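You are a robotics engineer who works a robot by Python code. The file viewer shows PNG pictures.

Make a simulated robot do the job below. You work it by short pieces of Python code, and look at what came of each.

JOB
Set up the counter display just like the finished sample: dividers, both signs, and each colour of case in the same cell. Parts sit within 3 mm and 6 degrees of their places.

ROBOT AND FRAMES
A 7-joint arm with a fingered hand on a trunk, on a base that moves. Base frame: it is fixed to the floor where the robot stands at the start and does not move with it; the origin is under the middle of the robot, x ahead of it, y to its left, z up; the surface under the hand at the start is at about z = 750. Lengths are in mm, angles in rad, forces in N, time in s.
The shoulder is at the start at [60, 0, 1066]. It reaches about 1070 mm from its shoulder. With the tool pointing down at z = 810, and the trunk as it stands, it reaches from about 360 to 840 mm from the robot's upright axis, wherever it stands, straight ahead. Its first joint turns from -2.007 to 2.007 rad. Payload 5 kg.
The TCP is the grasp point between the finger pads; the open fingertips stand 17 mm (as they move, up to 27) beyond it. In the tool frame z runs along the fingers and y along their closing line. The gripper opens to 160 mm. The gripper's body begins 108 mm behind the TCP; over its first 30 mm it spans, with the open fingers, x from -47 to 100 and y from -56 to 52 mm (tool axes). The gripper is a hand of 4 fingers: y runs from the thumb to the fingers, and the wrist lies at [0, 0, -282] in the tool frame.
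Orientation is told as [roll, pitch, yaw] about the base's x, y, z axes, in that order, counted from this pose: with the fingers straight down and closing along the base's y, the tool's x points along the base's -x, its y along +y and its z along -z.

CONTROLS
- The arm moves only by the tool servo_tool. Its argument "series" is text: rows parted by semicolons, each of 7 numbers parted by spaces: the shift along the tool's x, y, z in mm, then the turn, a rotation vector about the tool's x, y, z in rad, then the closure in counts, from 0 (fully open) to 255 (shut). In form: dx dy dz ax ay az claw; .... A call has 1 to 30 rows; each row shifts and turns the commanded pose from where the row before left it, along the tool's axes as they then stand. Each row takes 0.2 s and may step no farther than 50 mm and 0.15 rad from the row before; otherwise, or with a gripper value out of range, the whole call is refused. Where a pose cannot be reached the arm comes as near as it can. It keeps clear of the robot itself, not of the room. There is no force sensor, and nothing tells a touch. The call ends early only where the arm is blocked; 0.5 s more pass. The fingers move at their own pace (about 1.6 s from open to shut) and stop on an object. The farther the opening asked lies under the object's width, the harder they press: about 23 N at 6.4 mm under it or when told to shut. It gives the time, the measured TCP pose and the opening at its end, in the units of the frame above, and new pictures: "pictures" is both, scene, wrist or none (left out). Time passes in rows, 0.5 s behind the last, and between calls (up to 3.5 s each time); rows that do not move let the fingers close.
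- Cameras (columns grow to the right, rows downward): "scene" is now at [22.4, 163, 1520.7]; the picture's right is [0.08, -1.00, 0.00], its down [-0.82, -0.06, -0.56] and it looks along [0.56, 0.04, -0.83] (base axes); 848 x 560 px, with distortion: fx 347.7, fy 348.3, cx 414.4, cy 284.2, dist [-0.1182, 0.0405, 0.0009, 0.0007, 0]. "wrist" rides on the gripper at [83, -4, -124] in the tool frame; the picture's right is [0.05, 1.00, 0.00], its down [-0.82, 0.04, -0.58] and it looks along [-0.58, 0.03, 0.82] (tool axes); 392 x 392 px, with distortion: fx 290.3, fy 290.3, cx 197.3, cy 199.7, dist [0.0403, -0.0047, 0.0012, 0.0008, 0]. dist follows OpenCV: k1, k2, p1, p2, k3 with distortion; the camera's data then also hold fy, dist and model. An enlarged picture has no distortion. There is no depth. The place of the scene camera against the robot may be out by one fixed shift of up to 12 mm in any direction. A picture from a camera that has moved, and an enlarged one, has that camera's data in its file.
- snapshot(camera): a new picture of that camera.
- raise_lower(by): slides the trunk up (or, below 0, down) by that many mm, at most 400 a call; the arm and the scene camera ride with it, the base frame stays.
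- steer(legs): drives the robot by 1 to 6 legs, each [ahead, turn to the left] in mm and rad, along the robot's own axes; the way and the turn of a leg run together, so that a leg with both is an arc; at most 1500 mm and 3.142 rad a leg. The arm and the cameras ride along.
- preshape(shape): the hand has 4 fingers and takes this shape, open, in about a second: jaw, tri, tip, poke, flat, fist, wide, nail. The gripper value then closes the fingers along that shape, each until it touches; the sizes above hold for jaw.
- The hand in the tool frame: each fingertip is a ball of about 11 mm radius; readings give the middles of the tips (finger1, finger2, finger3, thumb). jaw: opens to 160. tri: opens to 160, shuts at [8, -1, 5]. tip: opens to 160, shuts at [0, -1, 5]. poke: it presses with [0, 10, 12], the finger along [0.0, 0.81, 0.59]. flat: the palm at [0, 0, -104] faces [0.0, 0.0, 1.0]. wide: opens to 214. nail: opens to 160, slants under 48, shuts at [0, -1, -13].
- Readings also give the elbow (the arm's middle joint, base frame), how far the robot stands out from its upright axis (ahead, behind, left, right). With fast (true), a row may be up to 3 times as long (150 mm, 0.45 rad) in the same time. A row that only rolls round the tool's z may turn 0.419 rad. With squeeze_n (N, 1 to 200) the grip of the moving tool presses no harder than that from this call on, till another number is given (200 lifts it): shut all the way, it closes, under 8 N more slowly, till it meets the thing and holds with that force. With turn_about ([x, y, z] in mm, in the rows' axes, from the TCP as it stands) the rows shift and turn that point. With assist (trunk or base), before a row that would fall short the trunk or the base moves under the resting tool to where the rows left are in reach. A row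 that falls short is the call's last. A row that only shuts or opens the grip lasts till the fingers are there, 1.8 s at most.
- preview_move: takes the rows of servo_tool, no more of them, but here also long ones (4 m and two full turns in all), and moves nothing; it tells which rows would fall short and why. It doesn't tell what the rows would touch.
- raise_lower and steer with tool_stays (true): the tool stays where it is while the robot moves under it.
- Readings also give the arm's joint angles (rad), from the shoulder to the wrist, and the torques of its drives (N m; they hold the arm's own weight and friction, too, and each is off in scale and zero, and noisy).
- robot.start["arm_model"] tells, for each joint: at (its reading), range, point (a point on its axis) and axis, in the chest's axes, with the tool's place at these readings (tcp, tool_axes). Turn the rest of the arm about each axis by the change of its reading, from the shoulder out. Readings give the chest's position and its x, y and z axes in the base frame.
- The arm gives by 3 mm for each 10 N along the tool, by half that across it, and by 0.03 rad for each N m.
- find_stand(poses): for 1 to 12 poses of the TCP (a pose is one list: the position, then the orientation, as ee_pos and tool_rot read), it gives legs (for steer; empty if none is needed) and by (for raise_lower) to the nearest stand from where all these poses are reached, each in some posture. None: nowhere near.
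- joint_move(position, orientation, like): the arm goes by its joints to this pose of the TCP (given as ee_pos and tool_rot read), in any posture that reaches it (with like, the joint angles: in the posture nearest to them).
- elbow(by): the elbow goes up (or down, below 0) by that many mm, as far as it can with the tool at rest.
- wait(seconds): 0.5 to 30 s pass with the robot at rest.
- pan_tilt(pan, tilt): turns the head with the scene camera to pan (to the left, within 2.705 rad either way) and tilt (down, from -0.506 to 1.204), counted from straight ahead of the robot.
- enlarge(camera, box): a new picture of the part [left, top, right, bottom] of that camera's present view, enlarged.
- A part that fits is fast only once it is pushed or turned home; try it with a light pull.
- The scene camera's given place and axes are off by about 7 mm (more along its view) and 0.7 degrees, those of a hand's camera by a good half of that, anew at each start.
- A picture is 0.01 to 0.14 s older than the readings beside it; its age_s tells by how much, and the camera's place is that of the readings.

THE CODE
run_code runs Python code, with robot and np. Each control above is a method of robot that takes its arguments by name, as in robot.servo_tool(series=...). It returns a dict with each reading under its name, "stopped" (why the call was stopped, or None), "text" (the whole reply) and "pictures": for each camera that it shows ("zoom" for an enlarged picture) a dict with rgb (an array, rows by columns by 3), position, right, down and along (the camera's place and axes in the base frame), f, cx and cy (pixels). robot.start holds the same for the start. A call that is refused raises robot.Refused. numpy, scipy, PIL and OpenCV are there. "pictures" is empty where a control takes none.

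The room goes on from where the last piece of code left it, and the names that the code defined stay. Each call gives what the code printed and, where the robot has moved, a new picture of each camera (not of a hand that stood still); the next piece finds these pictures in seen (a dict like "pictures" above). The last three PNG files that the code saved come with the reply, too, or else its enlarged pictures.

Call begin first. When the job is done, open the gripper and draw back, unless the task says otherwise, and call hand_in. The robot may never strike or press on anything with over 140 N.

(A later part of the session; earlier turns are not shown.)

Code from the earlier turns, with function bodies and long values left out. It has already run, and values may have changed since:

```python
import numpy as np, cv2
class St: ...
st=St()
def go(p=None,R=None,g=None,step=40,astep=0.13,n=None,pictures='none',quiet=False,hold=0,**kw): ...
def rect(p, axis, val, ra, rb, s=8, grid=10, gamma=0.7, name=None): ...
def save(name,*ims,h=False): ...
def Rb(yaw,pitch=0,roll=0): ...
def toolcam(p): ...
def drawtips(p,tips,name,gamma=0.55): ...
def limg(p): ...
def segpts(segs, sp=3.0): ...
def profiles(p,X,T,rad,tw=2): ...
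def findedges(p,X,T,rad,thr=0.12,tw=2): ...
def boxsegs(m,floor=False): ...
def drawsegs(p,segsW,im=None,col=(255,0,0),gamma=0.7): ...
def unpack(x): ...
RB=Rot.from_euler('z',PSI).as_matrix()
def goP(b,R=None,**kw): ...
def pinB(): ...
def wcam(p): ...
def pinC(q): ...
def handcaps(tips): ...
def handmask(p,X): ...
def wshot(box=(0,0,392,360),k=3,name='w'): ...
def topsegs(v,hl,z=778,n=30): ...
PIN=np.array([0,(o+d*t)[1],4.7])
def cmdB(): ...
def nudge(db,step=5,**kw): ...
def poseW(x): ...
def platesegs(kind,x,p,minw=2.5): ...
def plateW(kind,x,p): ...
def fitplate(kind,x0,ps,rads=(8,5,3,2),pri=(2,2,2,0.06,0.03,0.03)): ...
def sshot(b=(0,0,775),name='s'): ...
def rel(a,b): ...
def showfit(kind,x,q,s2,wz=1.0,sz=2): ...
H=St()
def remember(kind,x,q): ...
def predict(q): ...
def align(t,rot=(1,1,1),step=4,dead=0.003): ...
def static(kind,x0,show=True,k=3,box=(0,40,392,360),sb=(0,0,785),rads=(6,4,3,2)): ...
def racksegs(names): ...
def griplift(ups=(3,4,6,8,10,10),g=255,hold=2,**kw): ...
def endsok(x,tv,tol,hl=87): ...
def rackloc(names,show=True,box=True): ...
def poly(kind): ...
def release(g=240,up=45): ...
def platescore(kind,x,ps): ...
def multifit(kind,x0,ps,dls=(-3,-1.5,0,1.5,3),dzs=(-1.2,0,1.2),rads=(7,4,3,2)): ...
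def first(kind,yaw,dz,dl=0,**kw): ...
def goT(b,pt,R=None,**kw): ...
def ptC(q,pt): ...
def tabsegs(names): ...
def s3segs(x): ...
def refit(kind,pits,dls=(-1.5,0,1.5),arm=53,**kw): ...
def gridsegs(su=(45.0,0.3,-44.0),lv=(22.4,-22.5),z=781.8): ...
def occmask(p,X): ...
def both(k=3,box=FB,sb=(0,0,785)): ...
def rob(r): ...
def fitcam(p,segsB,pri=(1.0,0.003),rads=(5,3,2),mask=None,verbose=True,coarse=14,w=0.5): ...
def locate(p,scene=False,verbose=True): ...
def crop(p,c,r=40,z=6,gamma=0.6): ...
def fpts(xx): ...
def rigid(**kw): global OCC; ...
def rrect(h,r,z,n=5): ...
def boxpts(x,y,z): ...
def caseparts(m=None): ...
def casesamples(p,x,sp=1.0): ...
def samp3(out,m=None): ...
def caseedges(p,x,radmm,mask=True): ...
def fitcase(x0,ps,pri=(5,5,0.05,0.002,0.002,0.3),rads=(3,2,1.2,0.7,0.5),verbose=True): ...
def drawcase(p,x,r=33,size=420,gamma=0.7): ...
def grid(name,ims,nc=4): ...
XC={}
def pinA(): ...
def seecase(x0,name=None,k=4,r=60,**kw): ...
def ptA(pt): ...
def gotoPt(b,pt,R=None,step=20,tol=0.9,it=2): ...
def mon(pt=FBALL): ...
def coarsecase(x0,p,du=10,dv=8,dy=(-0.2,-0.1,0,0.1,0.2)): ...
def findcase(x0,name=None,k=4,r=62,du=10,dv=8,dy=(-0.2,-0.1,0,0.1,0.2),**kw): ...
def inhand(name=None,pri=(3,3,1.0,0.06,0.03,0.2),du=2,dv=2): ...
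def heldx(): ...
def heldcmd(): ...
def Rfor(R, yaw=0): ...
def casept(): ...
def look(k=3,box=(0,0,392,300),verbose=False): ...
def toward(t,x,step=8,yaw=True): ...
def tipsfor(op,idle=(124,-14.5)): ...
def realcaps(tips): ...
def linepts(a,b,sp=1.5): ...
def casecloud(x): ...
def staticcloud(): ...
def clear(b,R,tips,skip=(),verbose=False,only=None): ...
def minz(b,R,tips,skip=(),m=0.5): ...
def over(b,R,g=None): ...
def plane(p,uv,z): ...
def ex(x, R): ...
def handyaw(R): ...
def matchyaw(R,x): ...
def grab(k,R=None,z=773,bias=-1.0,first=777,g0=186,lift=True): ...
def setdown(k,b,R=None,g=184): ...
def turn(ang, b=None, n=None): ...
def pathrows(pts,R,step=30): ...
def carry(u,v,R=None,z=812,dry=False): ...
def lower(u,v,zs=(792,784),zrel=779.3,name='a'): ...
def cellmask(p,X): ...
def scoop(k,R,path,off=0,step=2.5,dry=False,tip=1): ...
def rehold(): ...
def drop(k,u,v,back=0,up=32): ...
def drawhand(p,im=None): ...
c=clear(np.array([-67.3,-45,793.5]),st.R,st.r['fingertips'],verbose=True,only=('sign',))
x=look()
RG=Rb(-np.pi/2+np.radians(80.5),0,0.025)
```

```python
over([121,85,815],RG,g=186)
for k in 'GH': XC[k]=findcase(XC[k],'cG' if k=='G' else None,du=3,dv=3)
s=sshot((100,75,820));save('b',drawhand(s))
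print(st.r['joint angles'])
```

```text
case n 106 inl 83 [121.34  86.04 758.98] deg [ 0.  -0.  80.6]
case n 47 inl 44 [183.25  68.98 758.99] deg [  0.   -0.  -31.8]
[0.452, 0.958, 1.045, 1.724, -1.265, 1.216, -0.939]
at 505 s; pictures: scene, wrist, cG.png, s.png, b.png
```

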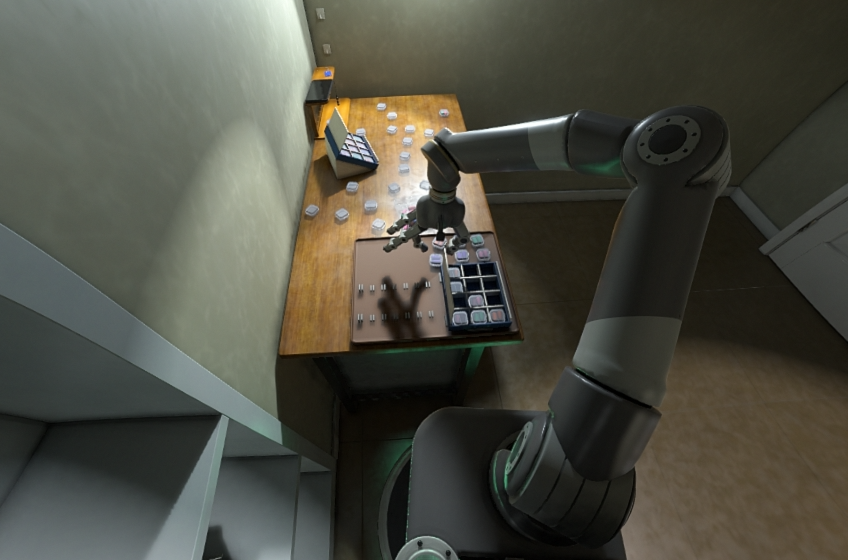

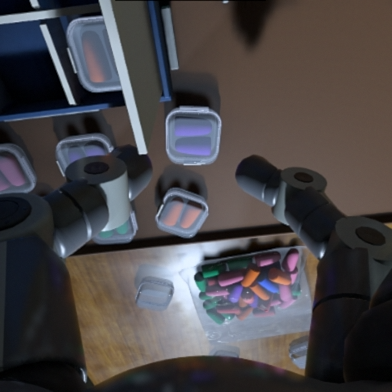

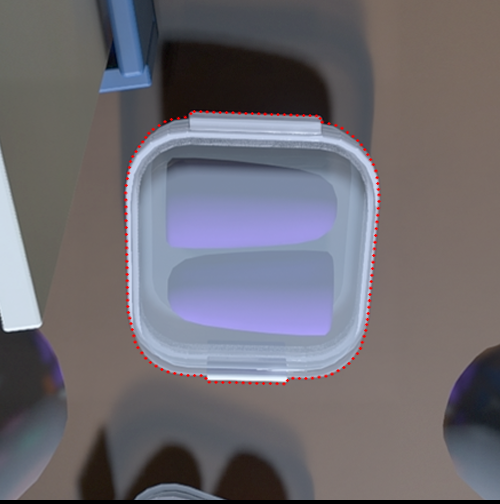

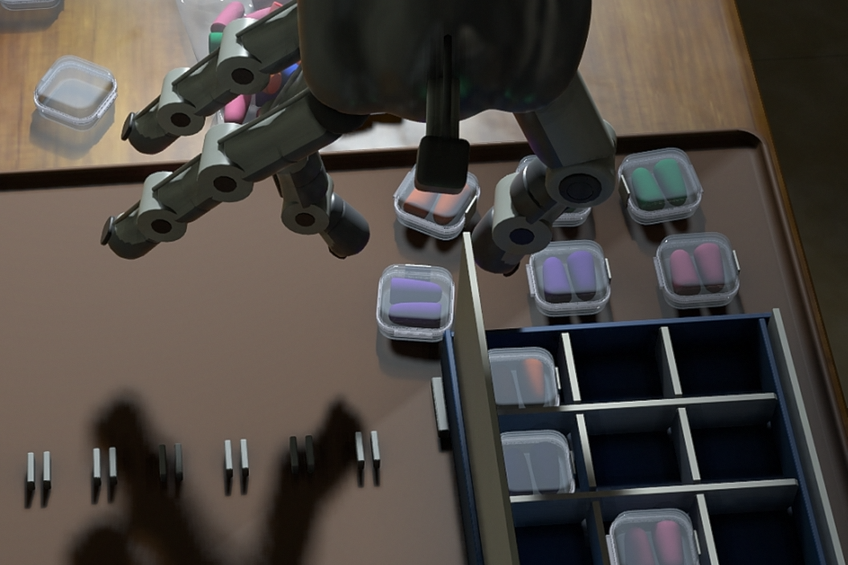

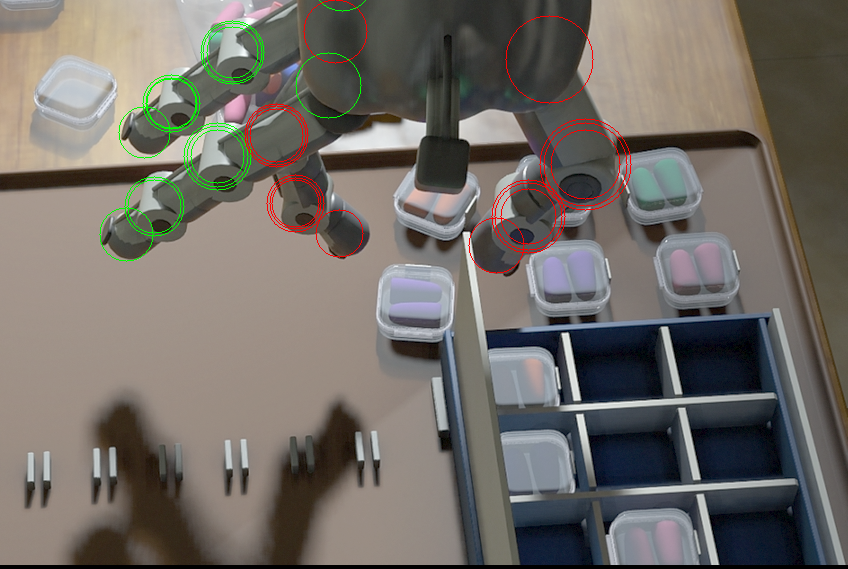

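```python
grab('G',bias=0,z=773.3)
b=cmdB();goP([135,170,812],step=20,quiet=True)
turn(-heldcmd()[5],[135,180,815])
p1=rehold()
```

```text
clear {'box': (np.float64(9.2), 'thk'), 'I': (np.float64(6.8), 'thk')}
case [121.8  85.1] 80.3 inl 83 d [ 0.8  0.7 -3.7] [-22.39, 11.2, -4.91]
case [121.9  86. ] 80.5 inl 61 d [0.  0.3 0. ] [-21.25, 10.55, -4.98]
open 33.3 [[29.8, 118.4, -8.9], [-0.1, 24.8, 5.5], [-30.1, 118.4, -8.7], [-0.1, -29.8, 4.7]]
case n 57 inl 41 [121.83  84.96 758.97] deg [ 0.  -0.  79.9]
pinch rel [ 0.   1.  14.3]
 t 510.6 pos [604.1 158.9 803.9] rpy [0.027, 0.0, -0.043] open 32.5 err [ 0.28  0.11 -3.72] aerr [ 2. -0. -8.]
[[30.2, 117.2, -9.2], [-0.5, 26.6, 6.1], [-30.1, 118.4, -8.7], [-0.1, -29.8, 4.7]]
case n 81 inl 65 [119.84  84.5  786.63] deg [-0.1 -0.2 80. ]
pred [119.6  84.3 787. ] [ 0.  -0.3 80. ]
slip [ 0.2  0.2 -0.4] 0.1
every row is in reach
fingertips at the last pose, as now bent (base frame): [[719.0, 300.0, 829.0], [633.0, 259.0, 812.0], [727.0, 241.0, 829.0], [577.0, 252.0, 812.0]]
 t 514.8 pos [608.5 255.3 816.6] rpy [0.028, -0.005, -1.442] open 32.5 err [ 3.3   0.5  -3.09] aerr [-5. -4. -5.]
[0.159, 0.92, 0.892, 1.611, -1.162, 1.178, 0.55] [4.363, -3.491]
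case n 92 inl 80 [135.56 180.95 798.95] deg [-0.2 -0.3 -0. ]
pred [135.3 181.  799.1] [-0.3 -0.3 -0.1]
change [ 0.24 -0.08 -0.17] 0.1
at 515 s; pictures: scene, wrist, c1.png
```

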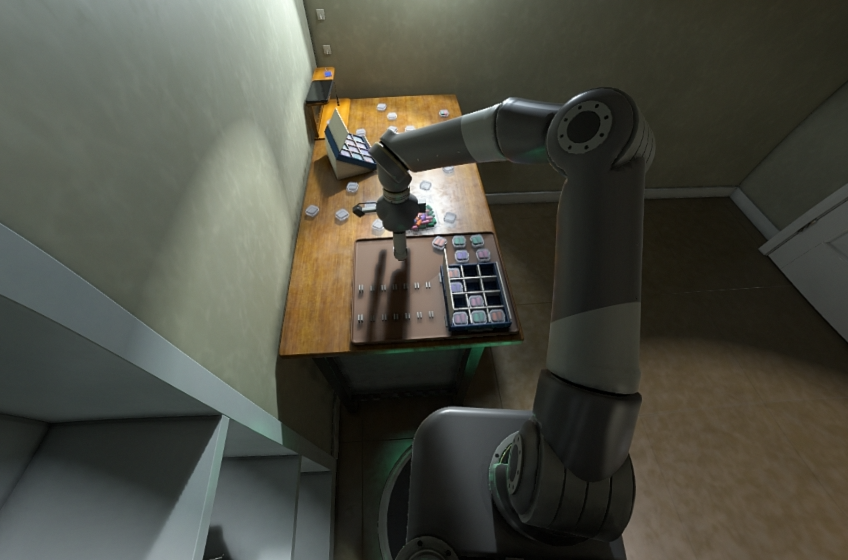

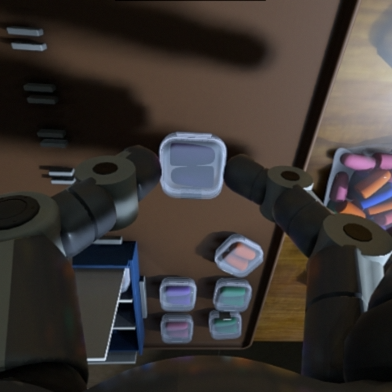

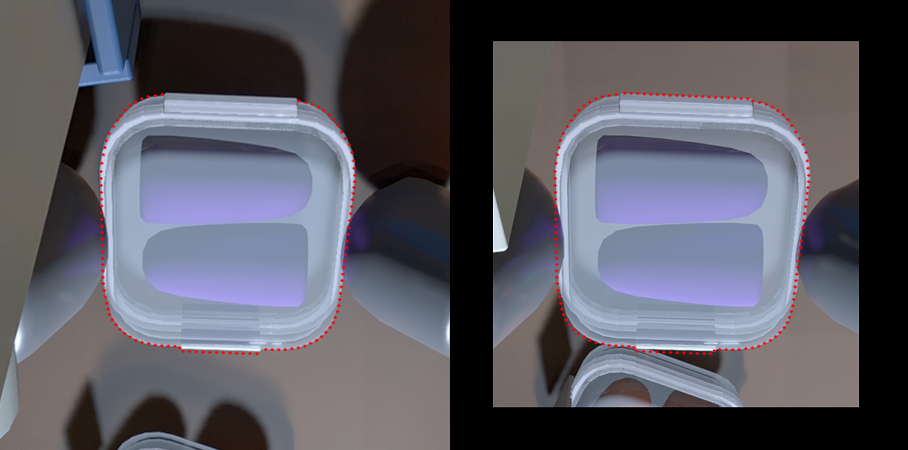

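```python
def settle(u,v,x):
    for i in range(2):
        if abs(x[0]-u)>1.0 or abs(x[1]-v)>0.9: nudge([0.8*(u-x[0]),0.8*(v-x[1]),0]);x=look()
    assert abs(x[0]-u)<1.6 and abs(x[1]-v)<1.4 and abs(x[5])<0.04 and x[2]<781.5
    return x
carry(67.4,-0.3,z=803)
x=lower(67.4,-0.3,zs=(791,784),zrel=779.8,name='b');x=settle(67.4,-0.3,x)
drop('G',67.4,0)
```

```text
every row is in reach
fingertips at the last pose, as now bent (base frame): [[675.0, 113.0, 806.0], [589.0, 7
[0.623, 0.759, 0.965, 1.957, -1.115, 1.005, 0.408] [4.712, -3.491]
held [ 65.5   1.2 801.8] [-0.2 -0.  -0.3] raw [ 67.9  -0.1 802.3] J [-18.65, 8.52, -6.19]
held [ 65.9   0.5 791.3] [-0.1 -0.1 -0.4] raw [ 67.9  -1.2 791. ] J [-18.93, 8.68, -6.27]
held [ 67.9  -0.3 783.9] [-0.2 -0.1 -0.4] raw [ 68.8  -1.  783. ] J [-19.46, 8.2, -5.54]
held [ 68.   -0.7 780.3] [-0.1 -0.1 -0.4] raw [ 69.3  -1.6 779.5] J [-19.13, 8.6, -5.99]
case n 79 inl 59 [ 68.05  -0.74 780.27] deg [ 0.1 -0.1 -0.3]
open 43.7
fitcam n 244 / 419 inl 186 med 0.48 d [-1.98 -1.23 -0.9 ] [-0.41  0.53 -1.78]
fitcam n 488 / 511 inl 360 med 0.64 d [-0.3   0.38 -0.5 ] [-0.38  0.1  -0.24]
case n 125 inl 115 [ 68.12  -0.24 762.81] deg [ 0.  -0.  -0.3]
at 524 s; pictures: scene, wrist, b.png, s.png, a.png
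```

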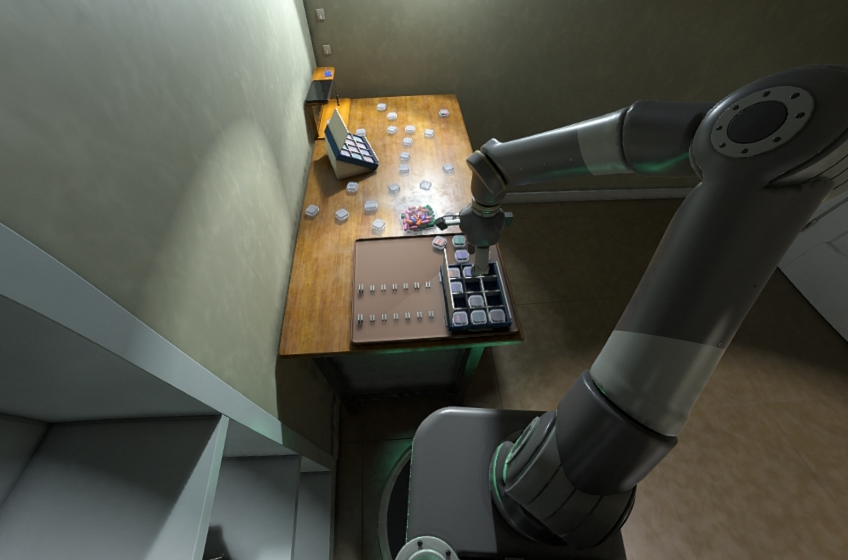

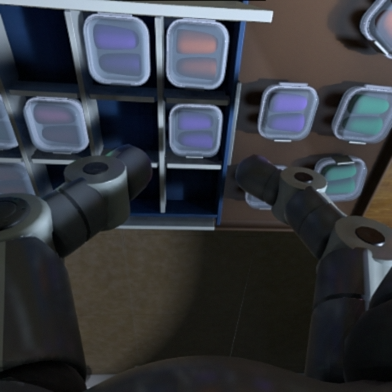

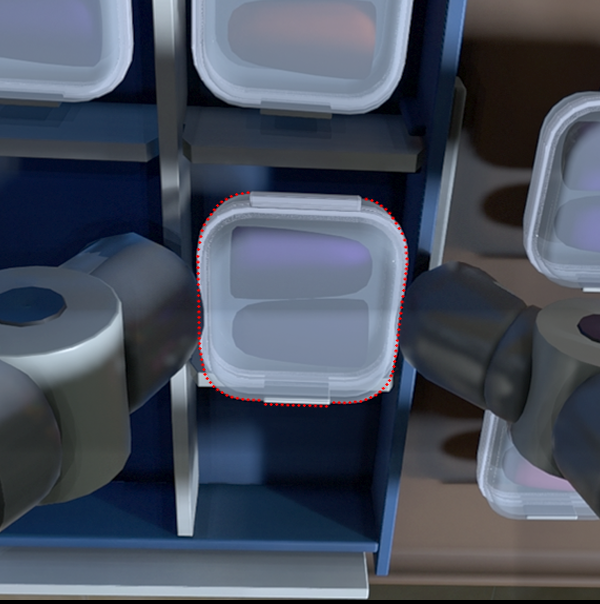

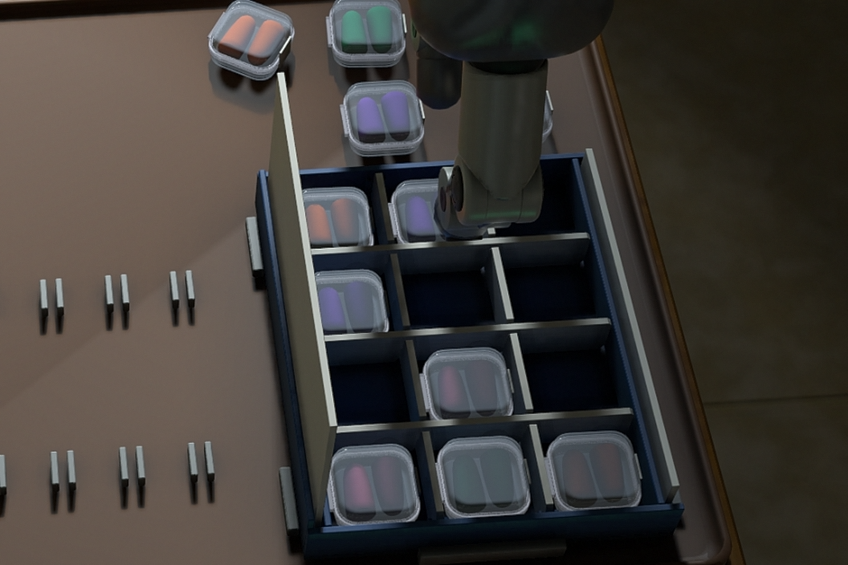

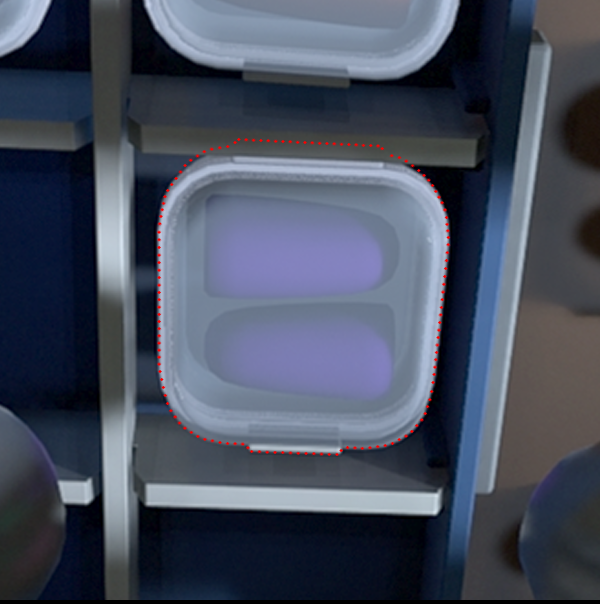

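```python
RH=Rb(-np.pi/2-np.radians(31.8),0,0.025)
over([176,72,815],RH,g=186)
for k in 'HJI': XC[k]=findcase(XC[k],'cH' if k=='H' else None,du=3,dv=3)
RH=matchyaw(RH,XC['H'])
scoop('H',RH,[(28.5,778.5),(23,777),(10,775.5)],dry=True)
```

```text
case n 137 inl 121 [182.48  67.14 759.  ] deg [  0.   -0.  -31.8]
case n 73 inl 59 [183.33  11.05 759.01] deg [ 0. -0. -3.]
case n 132 inl 118 [129.26  11.16 759.  ] deg [ 0.  -0.  -0.1]
[206.7  52.1 778.5] {'rim': (np.float64(3.9), 'f')}
[202.  55. 777.] {'rim': (np.float64(6.2), 'f')}
[191.   61.9 775.5] {}
at 527 s; pictures: scene, wrist, cH.png
```

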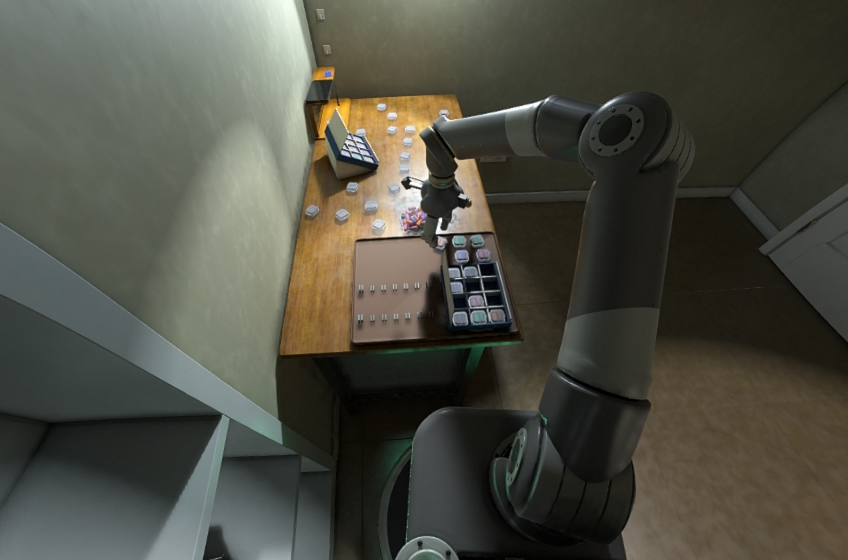

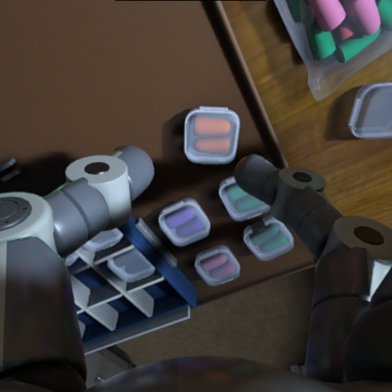

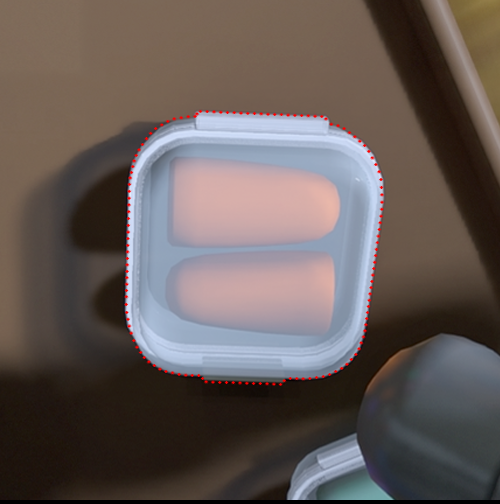

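```python
scoop('H',RH,[(28.5,778.5),(23,777),(12,775.5)])
grab('H',bias=0,z=773.3)
goP([160,130,815],step=20,quiet=True)
turn(-heldcmd()[5],[140,150,818])
p1=rehold()
```

```text
[206.7  52.1 778.5] {'rim': (np.float64(3.9), 'f')}
[202.  55. 777.] {'rim': (np.float64(6.2), 'f')}
[192.7  60.8 775.5] {}
at [207.3  51.  787.4] aerr [-1.4  1.5 -2.8]
at [206.4  52.2 778.3] aerr [-0.1  1.4 -2.2]
cmd [201.8  53.8 779. ] act [201.6  55.1 775. ] [1.17, -26.0, 8.5, -6.82] [0.3, 32.1, 6.3] 42.3
cmd [192.5  59.6 777.5] act [193.4  60.2 774.4] [1.07, -25.18, 8.58, -6.34] [0.3, 32.1, 6.3] 42.3
case n 105 inl 80 [171.85  76.51 758.98] deg [  0.   -0.  -34.6]
clear {'rim': (np.float64(6.2), 'f'), 'e2': (np.float64(6.0), 'i1')}
case [172.3  78.1] -34.6 inl 111 d [-0.9  0.6 -3.8] [-25.07, 8.3, -7.04]
case [171.4  76. ] -35.0 inl 85 d [-0.1 -1.1 -0.2] [-25.07, 8.34, -6.69]
open 32.5 [[29.8, 120.3, -10.8], [0.4, 26.3, 6.5], [-30.2, 119.9, -10.2], [-0.1, -29.3, 4.0]]
case n 85 inl 63 [171.09  75.94 758.99] deg [  0.1  -0.  -34.1]
pinch rel [ 0.5  0.8 15.6]
 t 537.3 pos [653.1 156.7 807.4] rpy [0.024, -0.001, -2.05] open 32.5 err [-1.19  0.36 -0.71] aerr [-0.  1. -4.]
[[29.3, 118.5, -8.9], [0.4, 26.3, 6.5], [-29.8, 117.5, -9.1], [-0.1, -29.3, 4.0]]
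case n 73 inl 64 [168.96  74.85 787.36] deg [  0.1   0.1 -34.4]
pred [168.9  74.8 787.1] [  0.2   0.1 -34. ]
slip [0.1 0.1 0.3] -0.4
every row is in reach
fingertips at the last pose, as now bent (base frame): [[729.0, 269.0, 832.0], [641.0, 230.0, 815.0], [735.0, 210.0, 832.0], [586.0, 224.0, 815.0]]
 t 540.0 pos [615.8 227.  821.5] rpy [0.03, -0.001, -1.466] open 32.5 err [ 1.77  1.3  -1.19] aerr [ -0.  -5. -10.]
[0.223, 0.908, 0.904, 1.628, -1.162, 1.178, 0.532] [4.363, -3.491]
case n 72 inl 60 [140.7  149.15 801.68] deg [-0.  -0.2 -1.2]
pred [140.7 149.1 801.5] [ 0.  -0.1 -0.6]
change [0.03 0.06 0.16] -0.5
at 540 s; pictures: scene, wrist, c0.png, c1.png
```

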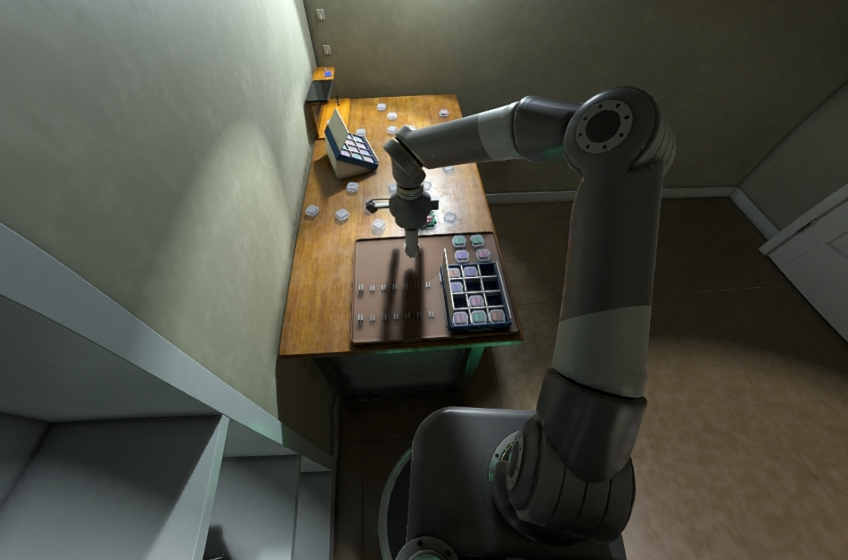

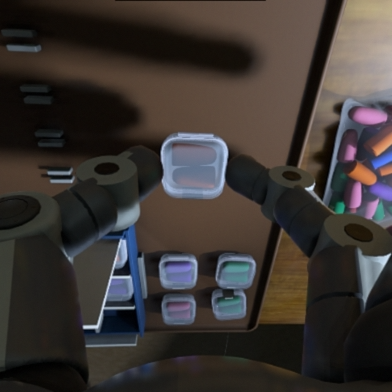

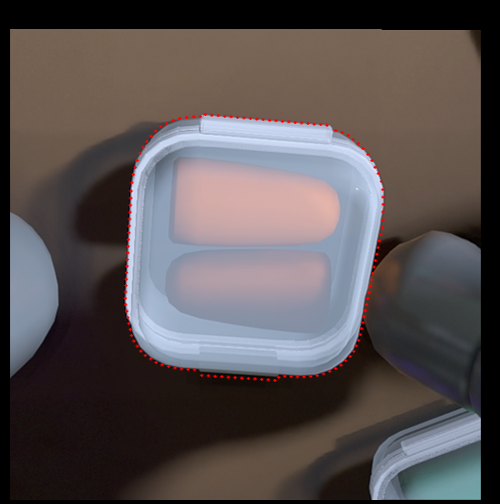

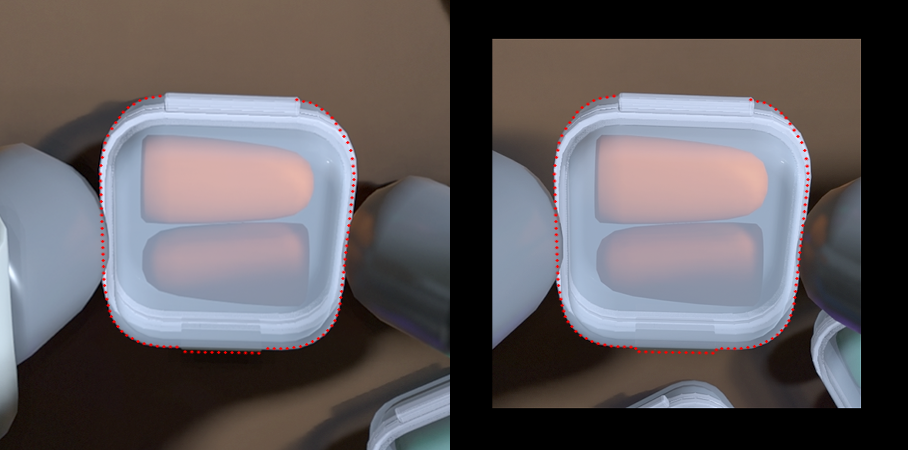

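```python
carry(22.5,-0.3,z=803)
x=lower(22.5,-0.3,zs=(791,784),zrel=780,name='b');x=settle(22.5,-0.3,x)
drop('H',22.5,0)
```

```text
every row is in reach
fingertips at the last pose, as now bent (base frame): [[630.0, 108.0, 807.0], [543.0, 6
[0.693, 0.674, 0.995, 2.103, -1.072, 0.925, 0.464] [4.887, -3.491]
held [ 19.9  -0.4 802.7] [-0.   0.3 -0.6] raw [ 21.1  -1.6 802.2] J [-16.21, 7.38, -6.19]
held [ 21.7   0.6 791.5] [ 0.   0.1 -0.6] raw [ 22.2  -0.8 791.3] J [-16.58, 7.09, -5.35]
held [ 23.    0.2 783.8] [-0.   0.1 -0.7] raw [ 24.1  -0.  784.1] J [-16.95, 7.23, -5.56]
held [ 22.9  -0.3 779.9] [-0.   0.2 -0.6] raw [ 25.3  -0.2 779.9] J [-17.22, 7.56, -6.03]
case n 81 inl 68 [ 22.92  -0.23 780.01] deg [ 0.   0.2 -0.3]
open 43.6
fitcam n 308 / 409 inl 214 med 0.57 d [-0.66 -1.54 -1.68] [-1.24  1.8  -0.1 ]
fitcam n 465 / 511 inl 353 med 0.65 d [-0.29  0.36 -0.62] [-0.33  0.11 -0.23]
case n 132 inl 126 [ 22.69   0.75 762.8 ] deg [ 0.  -0.  -0.7]
at 549 s; pictures: scene, wrist, b.png, s.png, a.png
```

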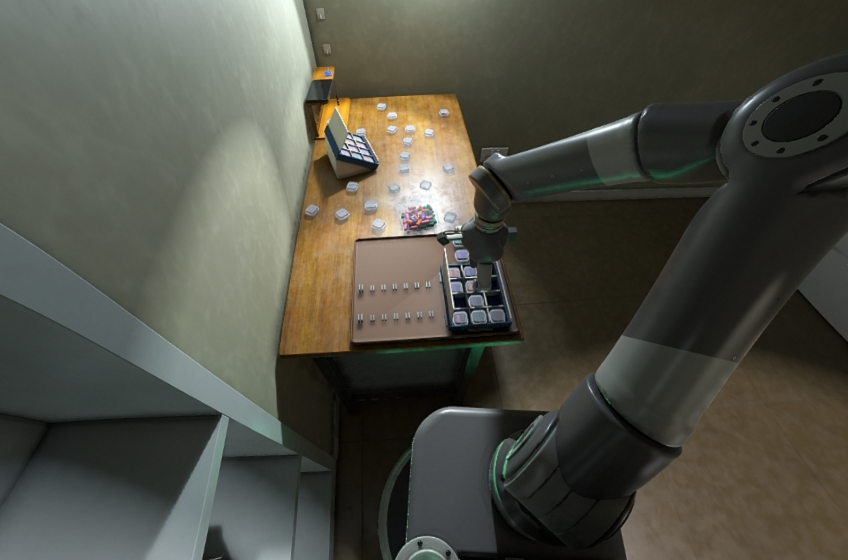

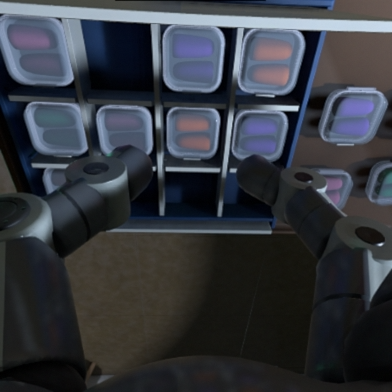

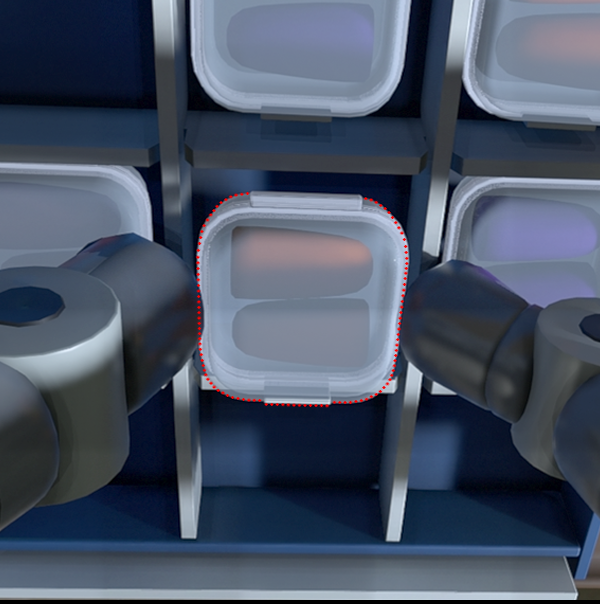

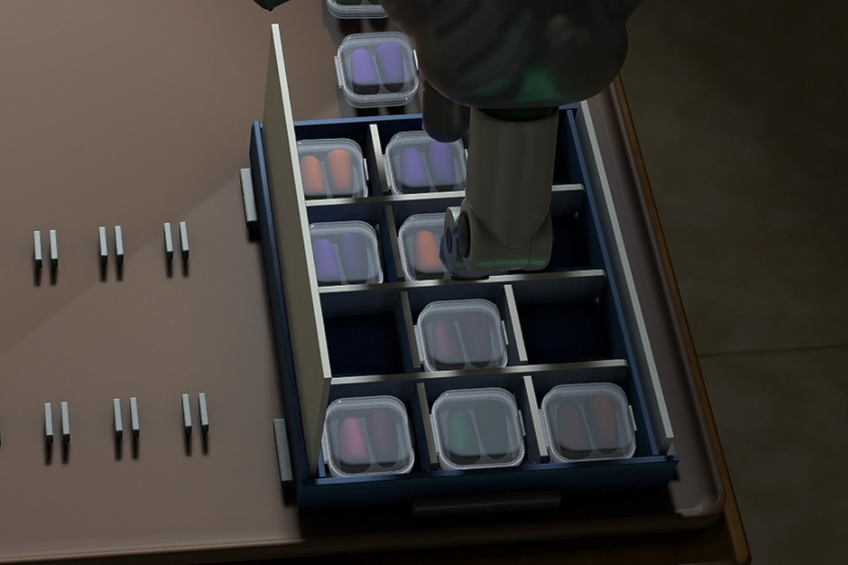

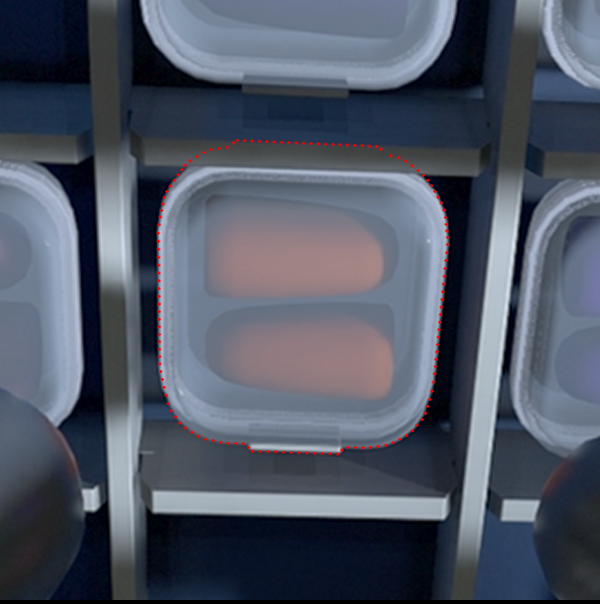

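```python
RI=Rb(-np.pi,0,0.025)
c=cmdB();goP([c[0],c[1],902],step=30,quiet=True)
goP([130,5,902],step=40,quiet=True);turn(-np.pi/2)
goP(np.array([130,10,820])-H.aerr,RI,g=184,step=30,quiet=True)
for k in 'IKJL': XC[k]=findcase(XC[k],'c'+k if k in 'IK' else None,du=4,dv=4)
tips=np.array(st.r['fingertips']);RI=matchyaw(RI,XC['I']);e=ex(None,RI);print(e)
for s in (29,27,24,21,18,14,10):
    P_=np.r_[XC['I'][:2],0]+s*e;b=P_+RB.T@RI@(PIN-tips[1]);z=minz(b,RI,tips,skip=('I',),m=0);print(s,round(z-b[2],1),clear([b[0],b[1],z],RI,tips,skip=('I',),verbose=True))
```

```text
every row is in reach
fingertips at the last pose, as now bent (base frame): [[668.0, -37.0, 922.0], [628.0, 49.0, 898.0], [609.0, -45.0, 921.0], [619.0, 117.0, 899.0]]
 t 554.2 pos [622.6  83.2 903.1] rpy [0.028, 0.004, -3.027] open 43.9 err [-0.62  2.1  -3.59] aerr [ -3.  -4. -10.]
[0.38, 0.634, 0.735, 1.677, -0.846, 1.208, 1.656] [3.491, -4.712]
case n 141 inl 94 [130.58  11.88 758.98] deg [ 0.  -0.  -0.1]
case n 104 inl 73 [130.44 -47.9  758.99] deg [ 0.  -0.   0.6]
case n 131 inl 109 [184.59  11.83 758.99] deg [-0.  -0.  -3.6]
case n 162 inl 126 [183.33 -39.02 758.97] deg [  0.   -0.  187.6]
[-0. -1.  0.]
{'K': (np.float64(0.2), 'f')}
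29 776.2 ('K', (np.float64(0.2), 'f'))
{'K': (np.float64(0.1), 'f')}
27 774.2 ('K', (np.float64(0.1), 'f'))
{'K': (np.float64(1.0), 'f')}
24 772.7 ('K', (np.float64(1.0), 'f'))
{'K': (np.float64(2.9), 'fk')}
21 772.7 ('K', (np.float64(2.9), 'fk'))
{'K': (np.float64(3.9), 'fk')}
18 772.7 ('K', (np.float64(3.9), 'fk'))
{'K': (np.float64(5.8), 'fk')}
14 772.7 ('K', (np.float64(5.8), 'fk'))
{'box': (np.float64(9.9), 'i3'), 'sign': (np.float64(11.5), 'i3'), 'K': (np.float64(8.3), 'fk')}
10 772.7 ('K', (np.float64(8.3), 'fk'))
at 555 s; pictures: scene, wrist, cI.png, cK.png
```

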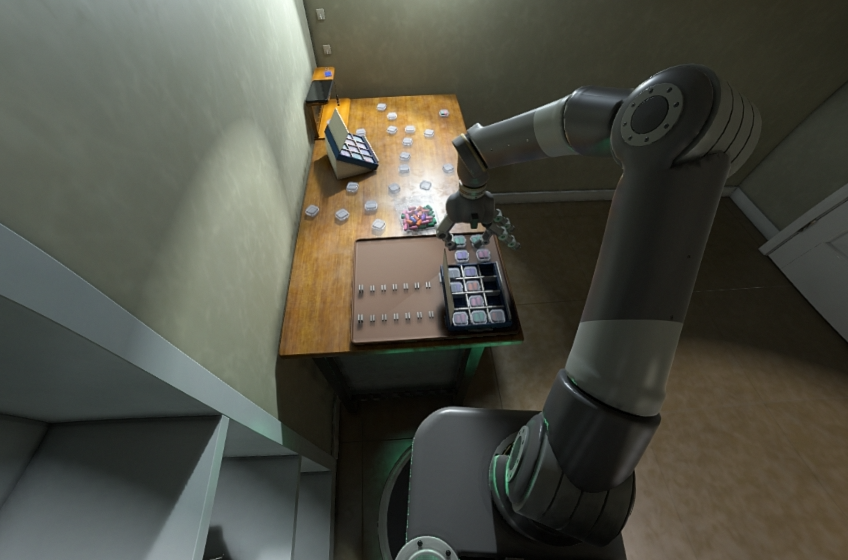

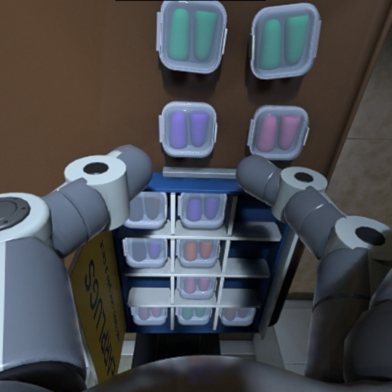

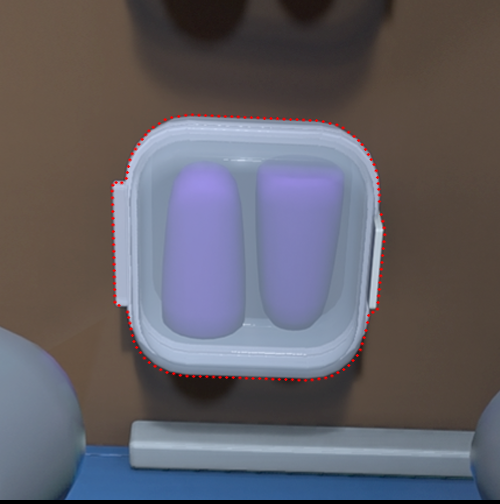

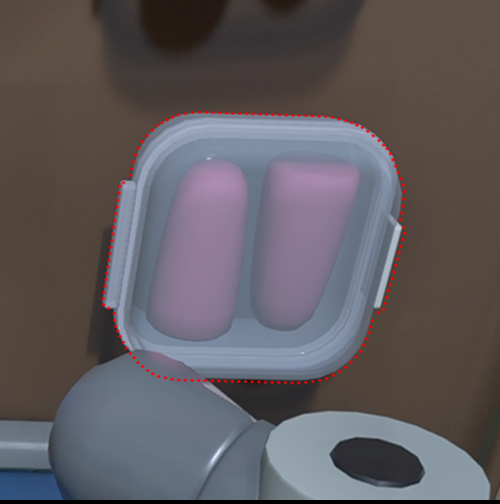

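```python
scoop('I',RI,[(29,778.5),(25,776.5),(17,775.5)])
grab('I',bias=0,z=773.3,g0=181)
```

```text
[130.5 -17.1 778.5] {'K': (np.float64(1.9), 'f')}
[130.5 -13.1 776.5] {'K': (np.float64(3.2), 'f')}
[130.5  -5.1 775.5] {'K': (np.float64(6.8), 'fk')}
at [129.2 -16.3 788.6] aerr [-0.6  1.4 -2.6]
at [130.6 -16.8 778.4] aerr [-0.5  1.6 -2.7]
cmd [131.2 -14.5 779.1] act [132.3 -13.3 778. ] [1.25, -23.7, 6.69, -7.31] [-0.5, 32.7, 5.8] 43.9
cmd [131.2  -6.5 778.1] act [132.3  -5.7 775.7] [1.01, -23.91, 6.56, -7.04] [-0.5, 32.7, 5.8] 44.1
case n 118 inl 114 [129.42  21.38 758.96] deg [ 0.  -0.   2.1]
clear {'rim': (np.float64(10.7), 'i1'), 'K': (np.float64(2.1), 'f')}
case [129.1  20.3] 2.1 inl 123 d [-2.1 -0.6 -3.7] [-23.32, 6.36, -6.99]
case [130.7  21.1] 2.2 inl 66 d [ 1.  -0.1  1. ] [-24.12, 6.24, -6.85]
case [130.7  20.1] 2.3 inl 65 d [0.4 0.  0.1] [-23.42, 6.4, -6.62]
open 31.9 [[29.4, 120.1, -10.5], [0.2, 25.8, 5.6], [-29.8, 117.3, -8.2], [0.0, -28.9, 3.6]]
case n 97 inl 66 [130.73  20.34 758.88] deg [-0.  -0.1  1.1]
pinch rel [-0.3 -0.1 14.5]
 t 565.8 pos [621.9  98.2 806. ] rpy [0.026, 0.002, -2.98] open 29.7 err [ 1.57  3.29 -3.79] aerr [-1. -2. -5.]
[[30.5, 117.0, -10.6], [-0.1, 25.1, 5.8], [-29.8, 118.5, -8.2], [0.0, -28.9, 3.6]]
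case n 83 inl 61 [130.38  21.64 786.06] deg [ 0.1 -0.5 -0.7]
pred [130.2  20.8 787.3] [ 0.1 -0.1  1. ]
slip [ 0.1  0.9 -1.2] -1.6
at 566 s; pictures: scene, wrist, c0.png, c1.png
```

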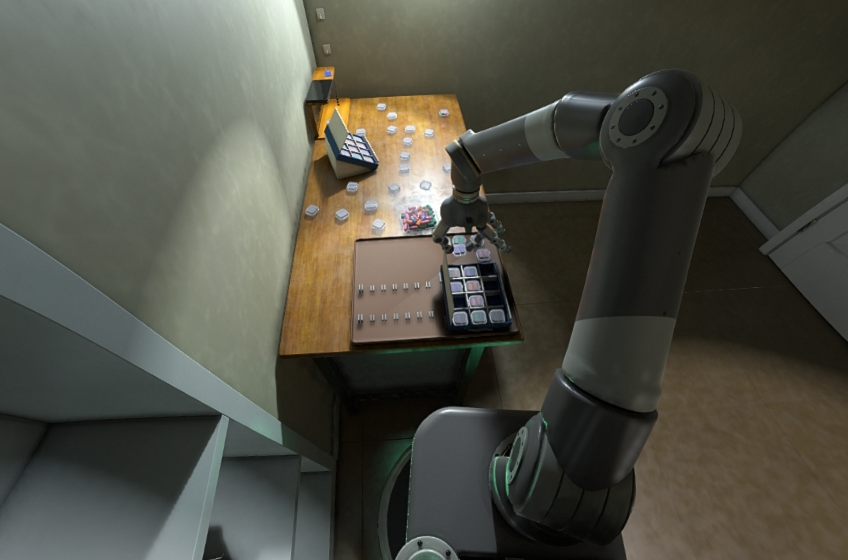

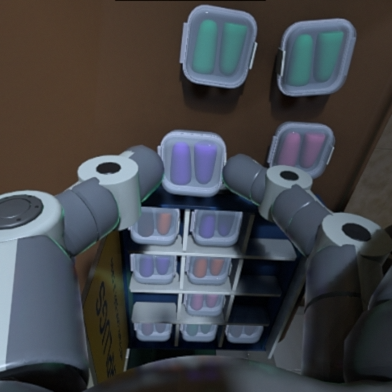

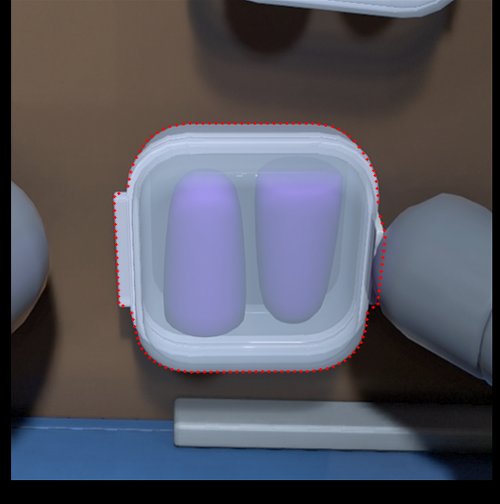

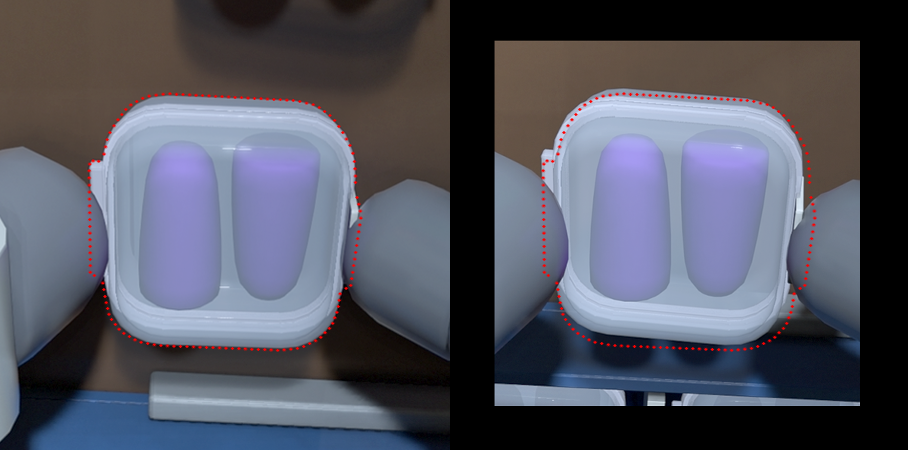

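```python
def stage(k,dest=(118,240),via=((145,35,799),(152,75,788),(152,190,786))):
    for b in via: goP(np.array(b)-H.aerr,step=14,quiet=True)
    goP(np.array([dest[0],dest[1],786])-H.aerr,step=14,quiet=True)
    print(st.r['opening'],st.r['fingertips'])
    x=heldx();nudge([0,0,760.8-x[2]],2.5);x=heldx();print('down',x[:3].round(1),st.r['joint torques'][1:4])
    go(g=178,hold=2,quiet=True);nudge([0,0,30],8)
    x[2:5]=[759,0,0];XC[k]=findcase(x,'c1',du=5,dv=5)
stage('I')
```

```text
29.2 [[30.5, 117.0, -10.6], [-0.1, 24.8, 6.8], [-30.3, 118.1, -8.9], [0.4, -27.9, 3.8]]
down [119.3 241.1 761.6] [-23.61, 6.51, -6.41]
case n 133 inl 93 [119.16 241.19 758.98] deg [-0.  -0.   1.7]
at 576 s; pictures: scene, wrist, c1.png
```

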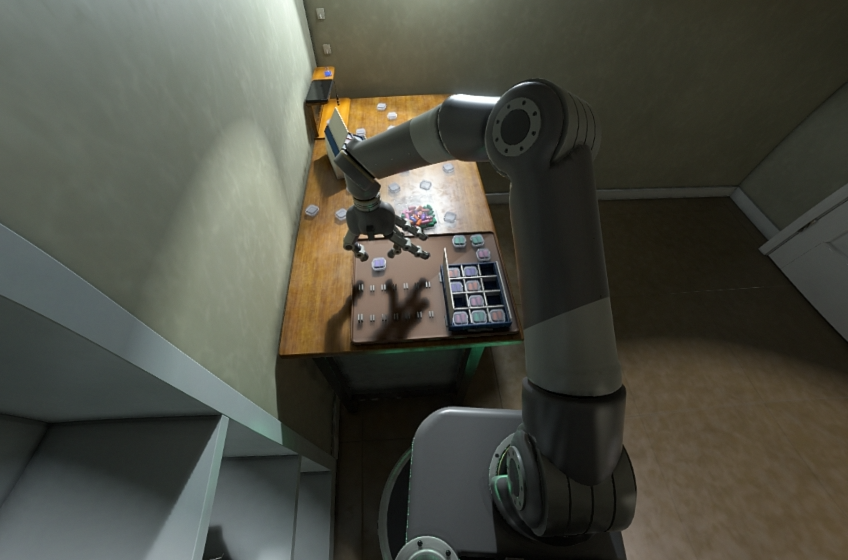

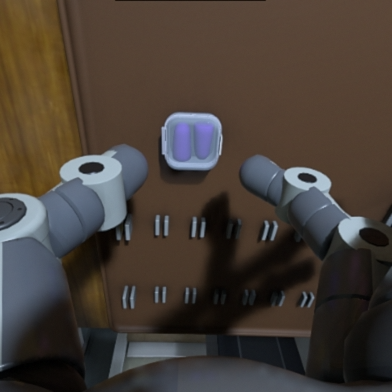

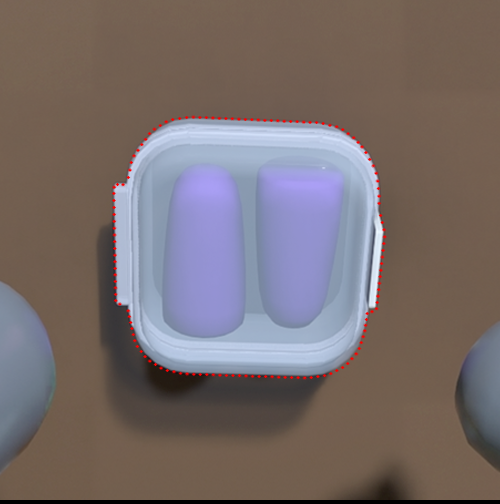

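```python
turn(np.pi/2);go(g=186,hold=1,quiet=True)
grab('I',Rb(-np.pi/2,-0.04,0.025),bias=0,z=773.3)
p1=rehold()
clear(np.array([-22.4,-45,793.5]),Rfor(st.R),st.r['fingertips'],verbose=True)
```

```text
every row is in reach
fingertips at the last pose, as now bent (base frame): [[698.0, 361.0, 827.0], [614.0, 317.0, 804.0], [705.0, 302.0, 824.0], [544.0, 306.0, 804.0]]
 t 578.8 pos [581.2 311.9 807.9] rpy [0.032, 0.003, -1.406] open 48.1 err [ 2.17  1.44 -3.21] aerr [ 4. -6. -2.]
[0.051, 0.934, 0.885, 1.606, -1.169, 1.164, 0.628] [4.189, -3.665]
clear {}
case [120.1 240.7] 2.0 inl 84 d [ 0.9  0.1 -4.6] [-25.49, 10.03, -5.8]
case [119.3 238.8] 1.7 inl 89 d [ 1.  -0.9 -1.1] [-25.08, 9.55, -6.62]
case [119.  240.3] 1.4 inl 83 d [-0.2  0.2 -0.7] [-24.58, 9.56, -6.64]
open 31.8 [[29.8, 117.9, -9.5], [-0.5, 27.6, 6.0], [-30.6, 120.0, -10.2], [0.3, -28.3, 4.1]]
case n 82 inl 61 [119.75 240.23 759.  ] deg [-0.   0.   1.5]
pinch rel [-0.6 -0.2 16.2]
 t 585.6 pos [581.7 314.5 804.7] rpy [0.026, -0.038, -1.417] open 31.7 err [ 0.2   3.17 -3.15] aerr [ 2. -1. -4.]
[[29.8, 117.9, -9.5], [-0.5, 27.6, 6.0], [-29.9, 116.8, -8.6], [0.3, -28.3, 4.1]]
case n 82 inl 68 [119.03 240.63 784.02] deg [0.1 0.3 2. ]
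pred [119.  240.4 783.7] [0.1 0.2 1.6]
slip [0.  0.2 0.3] 0.4
case n 81 inl 67 [119.04 240.54 783.88] deg [0.1 0.2 2. ]
pred [119.  240.4 783.7] [0.1 0.2 1.6]
change [0.02 0.1  0.19] 0.3
{'box': (np.float64(0.8), 'th'), 'sign': (np.float64(8.9), 'i3')}
at 586 s; pictures: scene, wrist, c1.png
```

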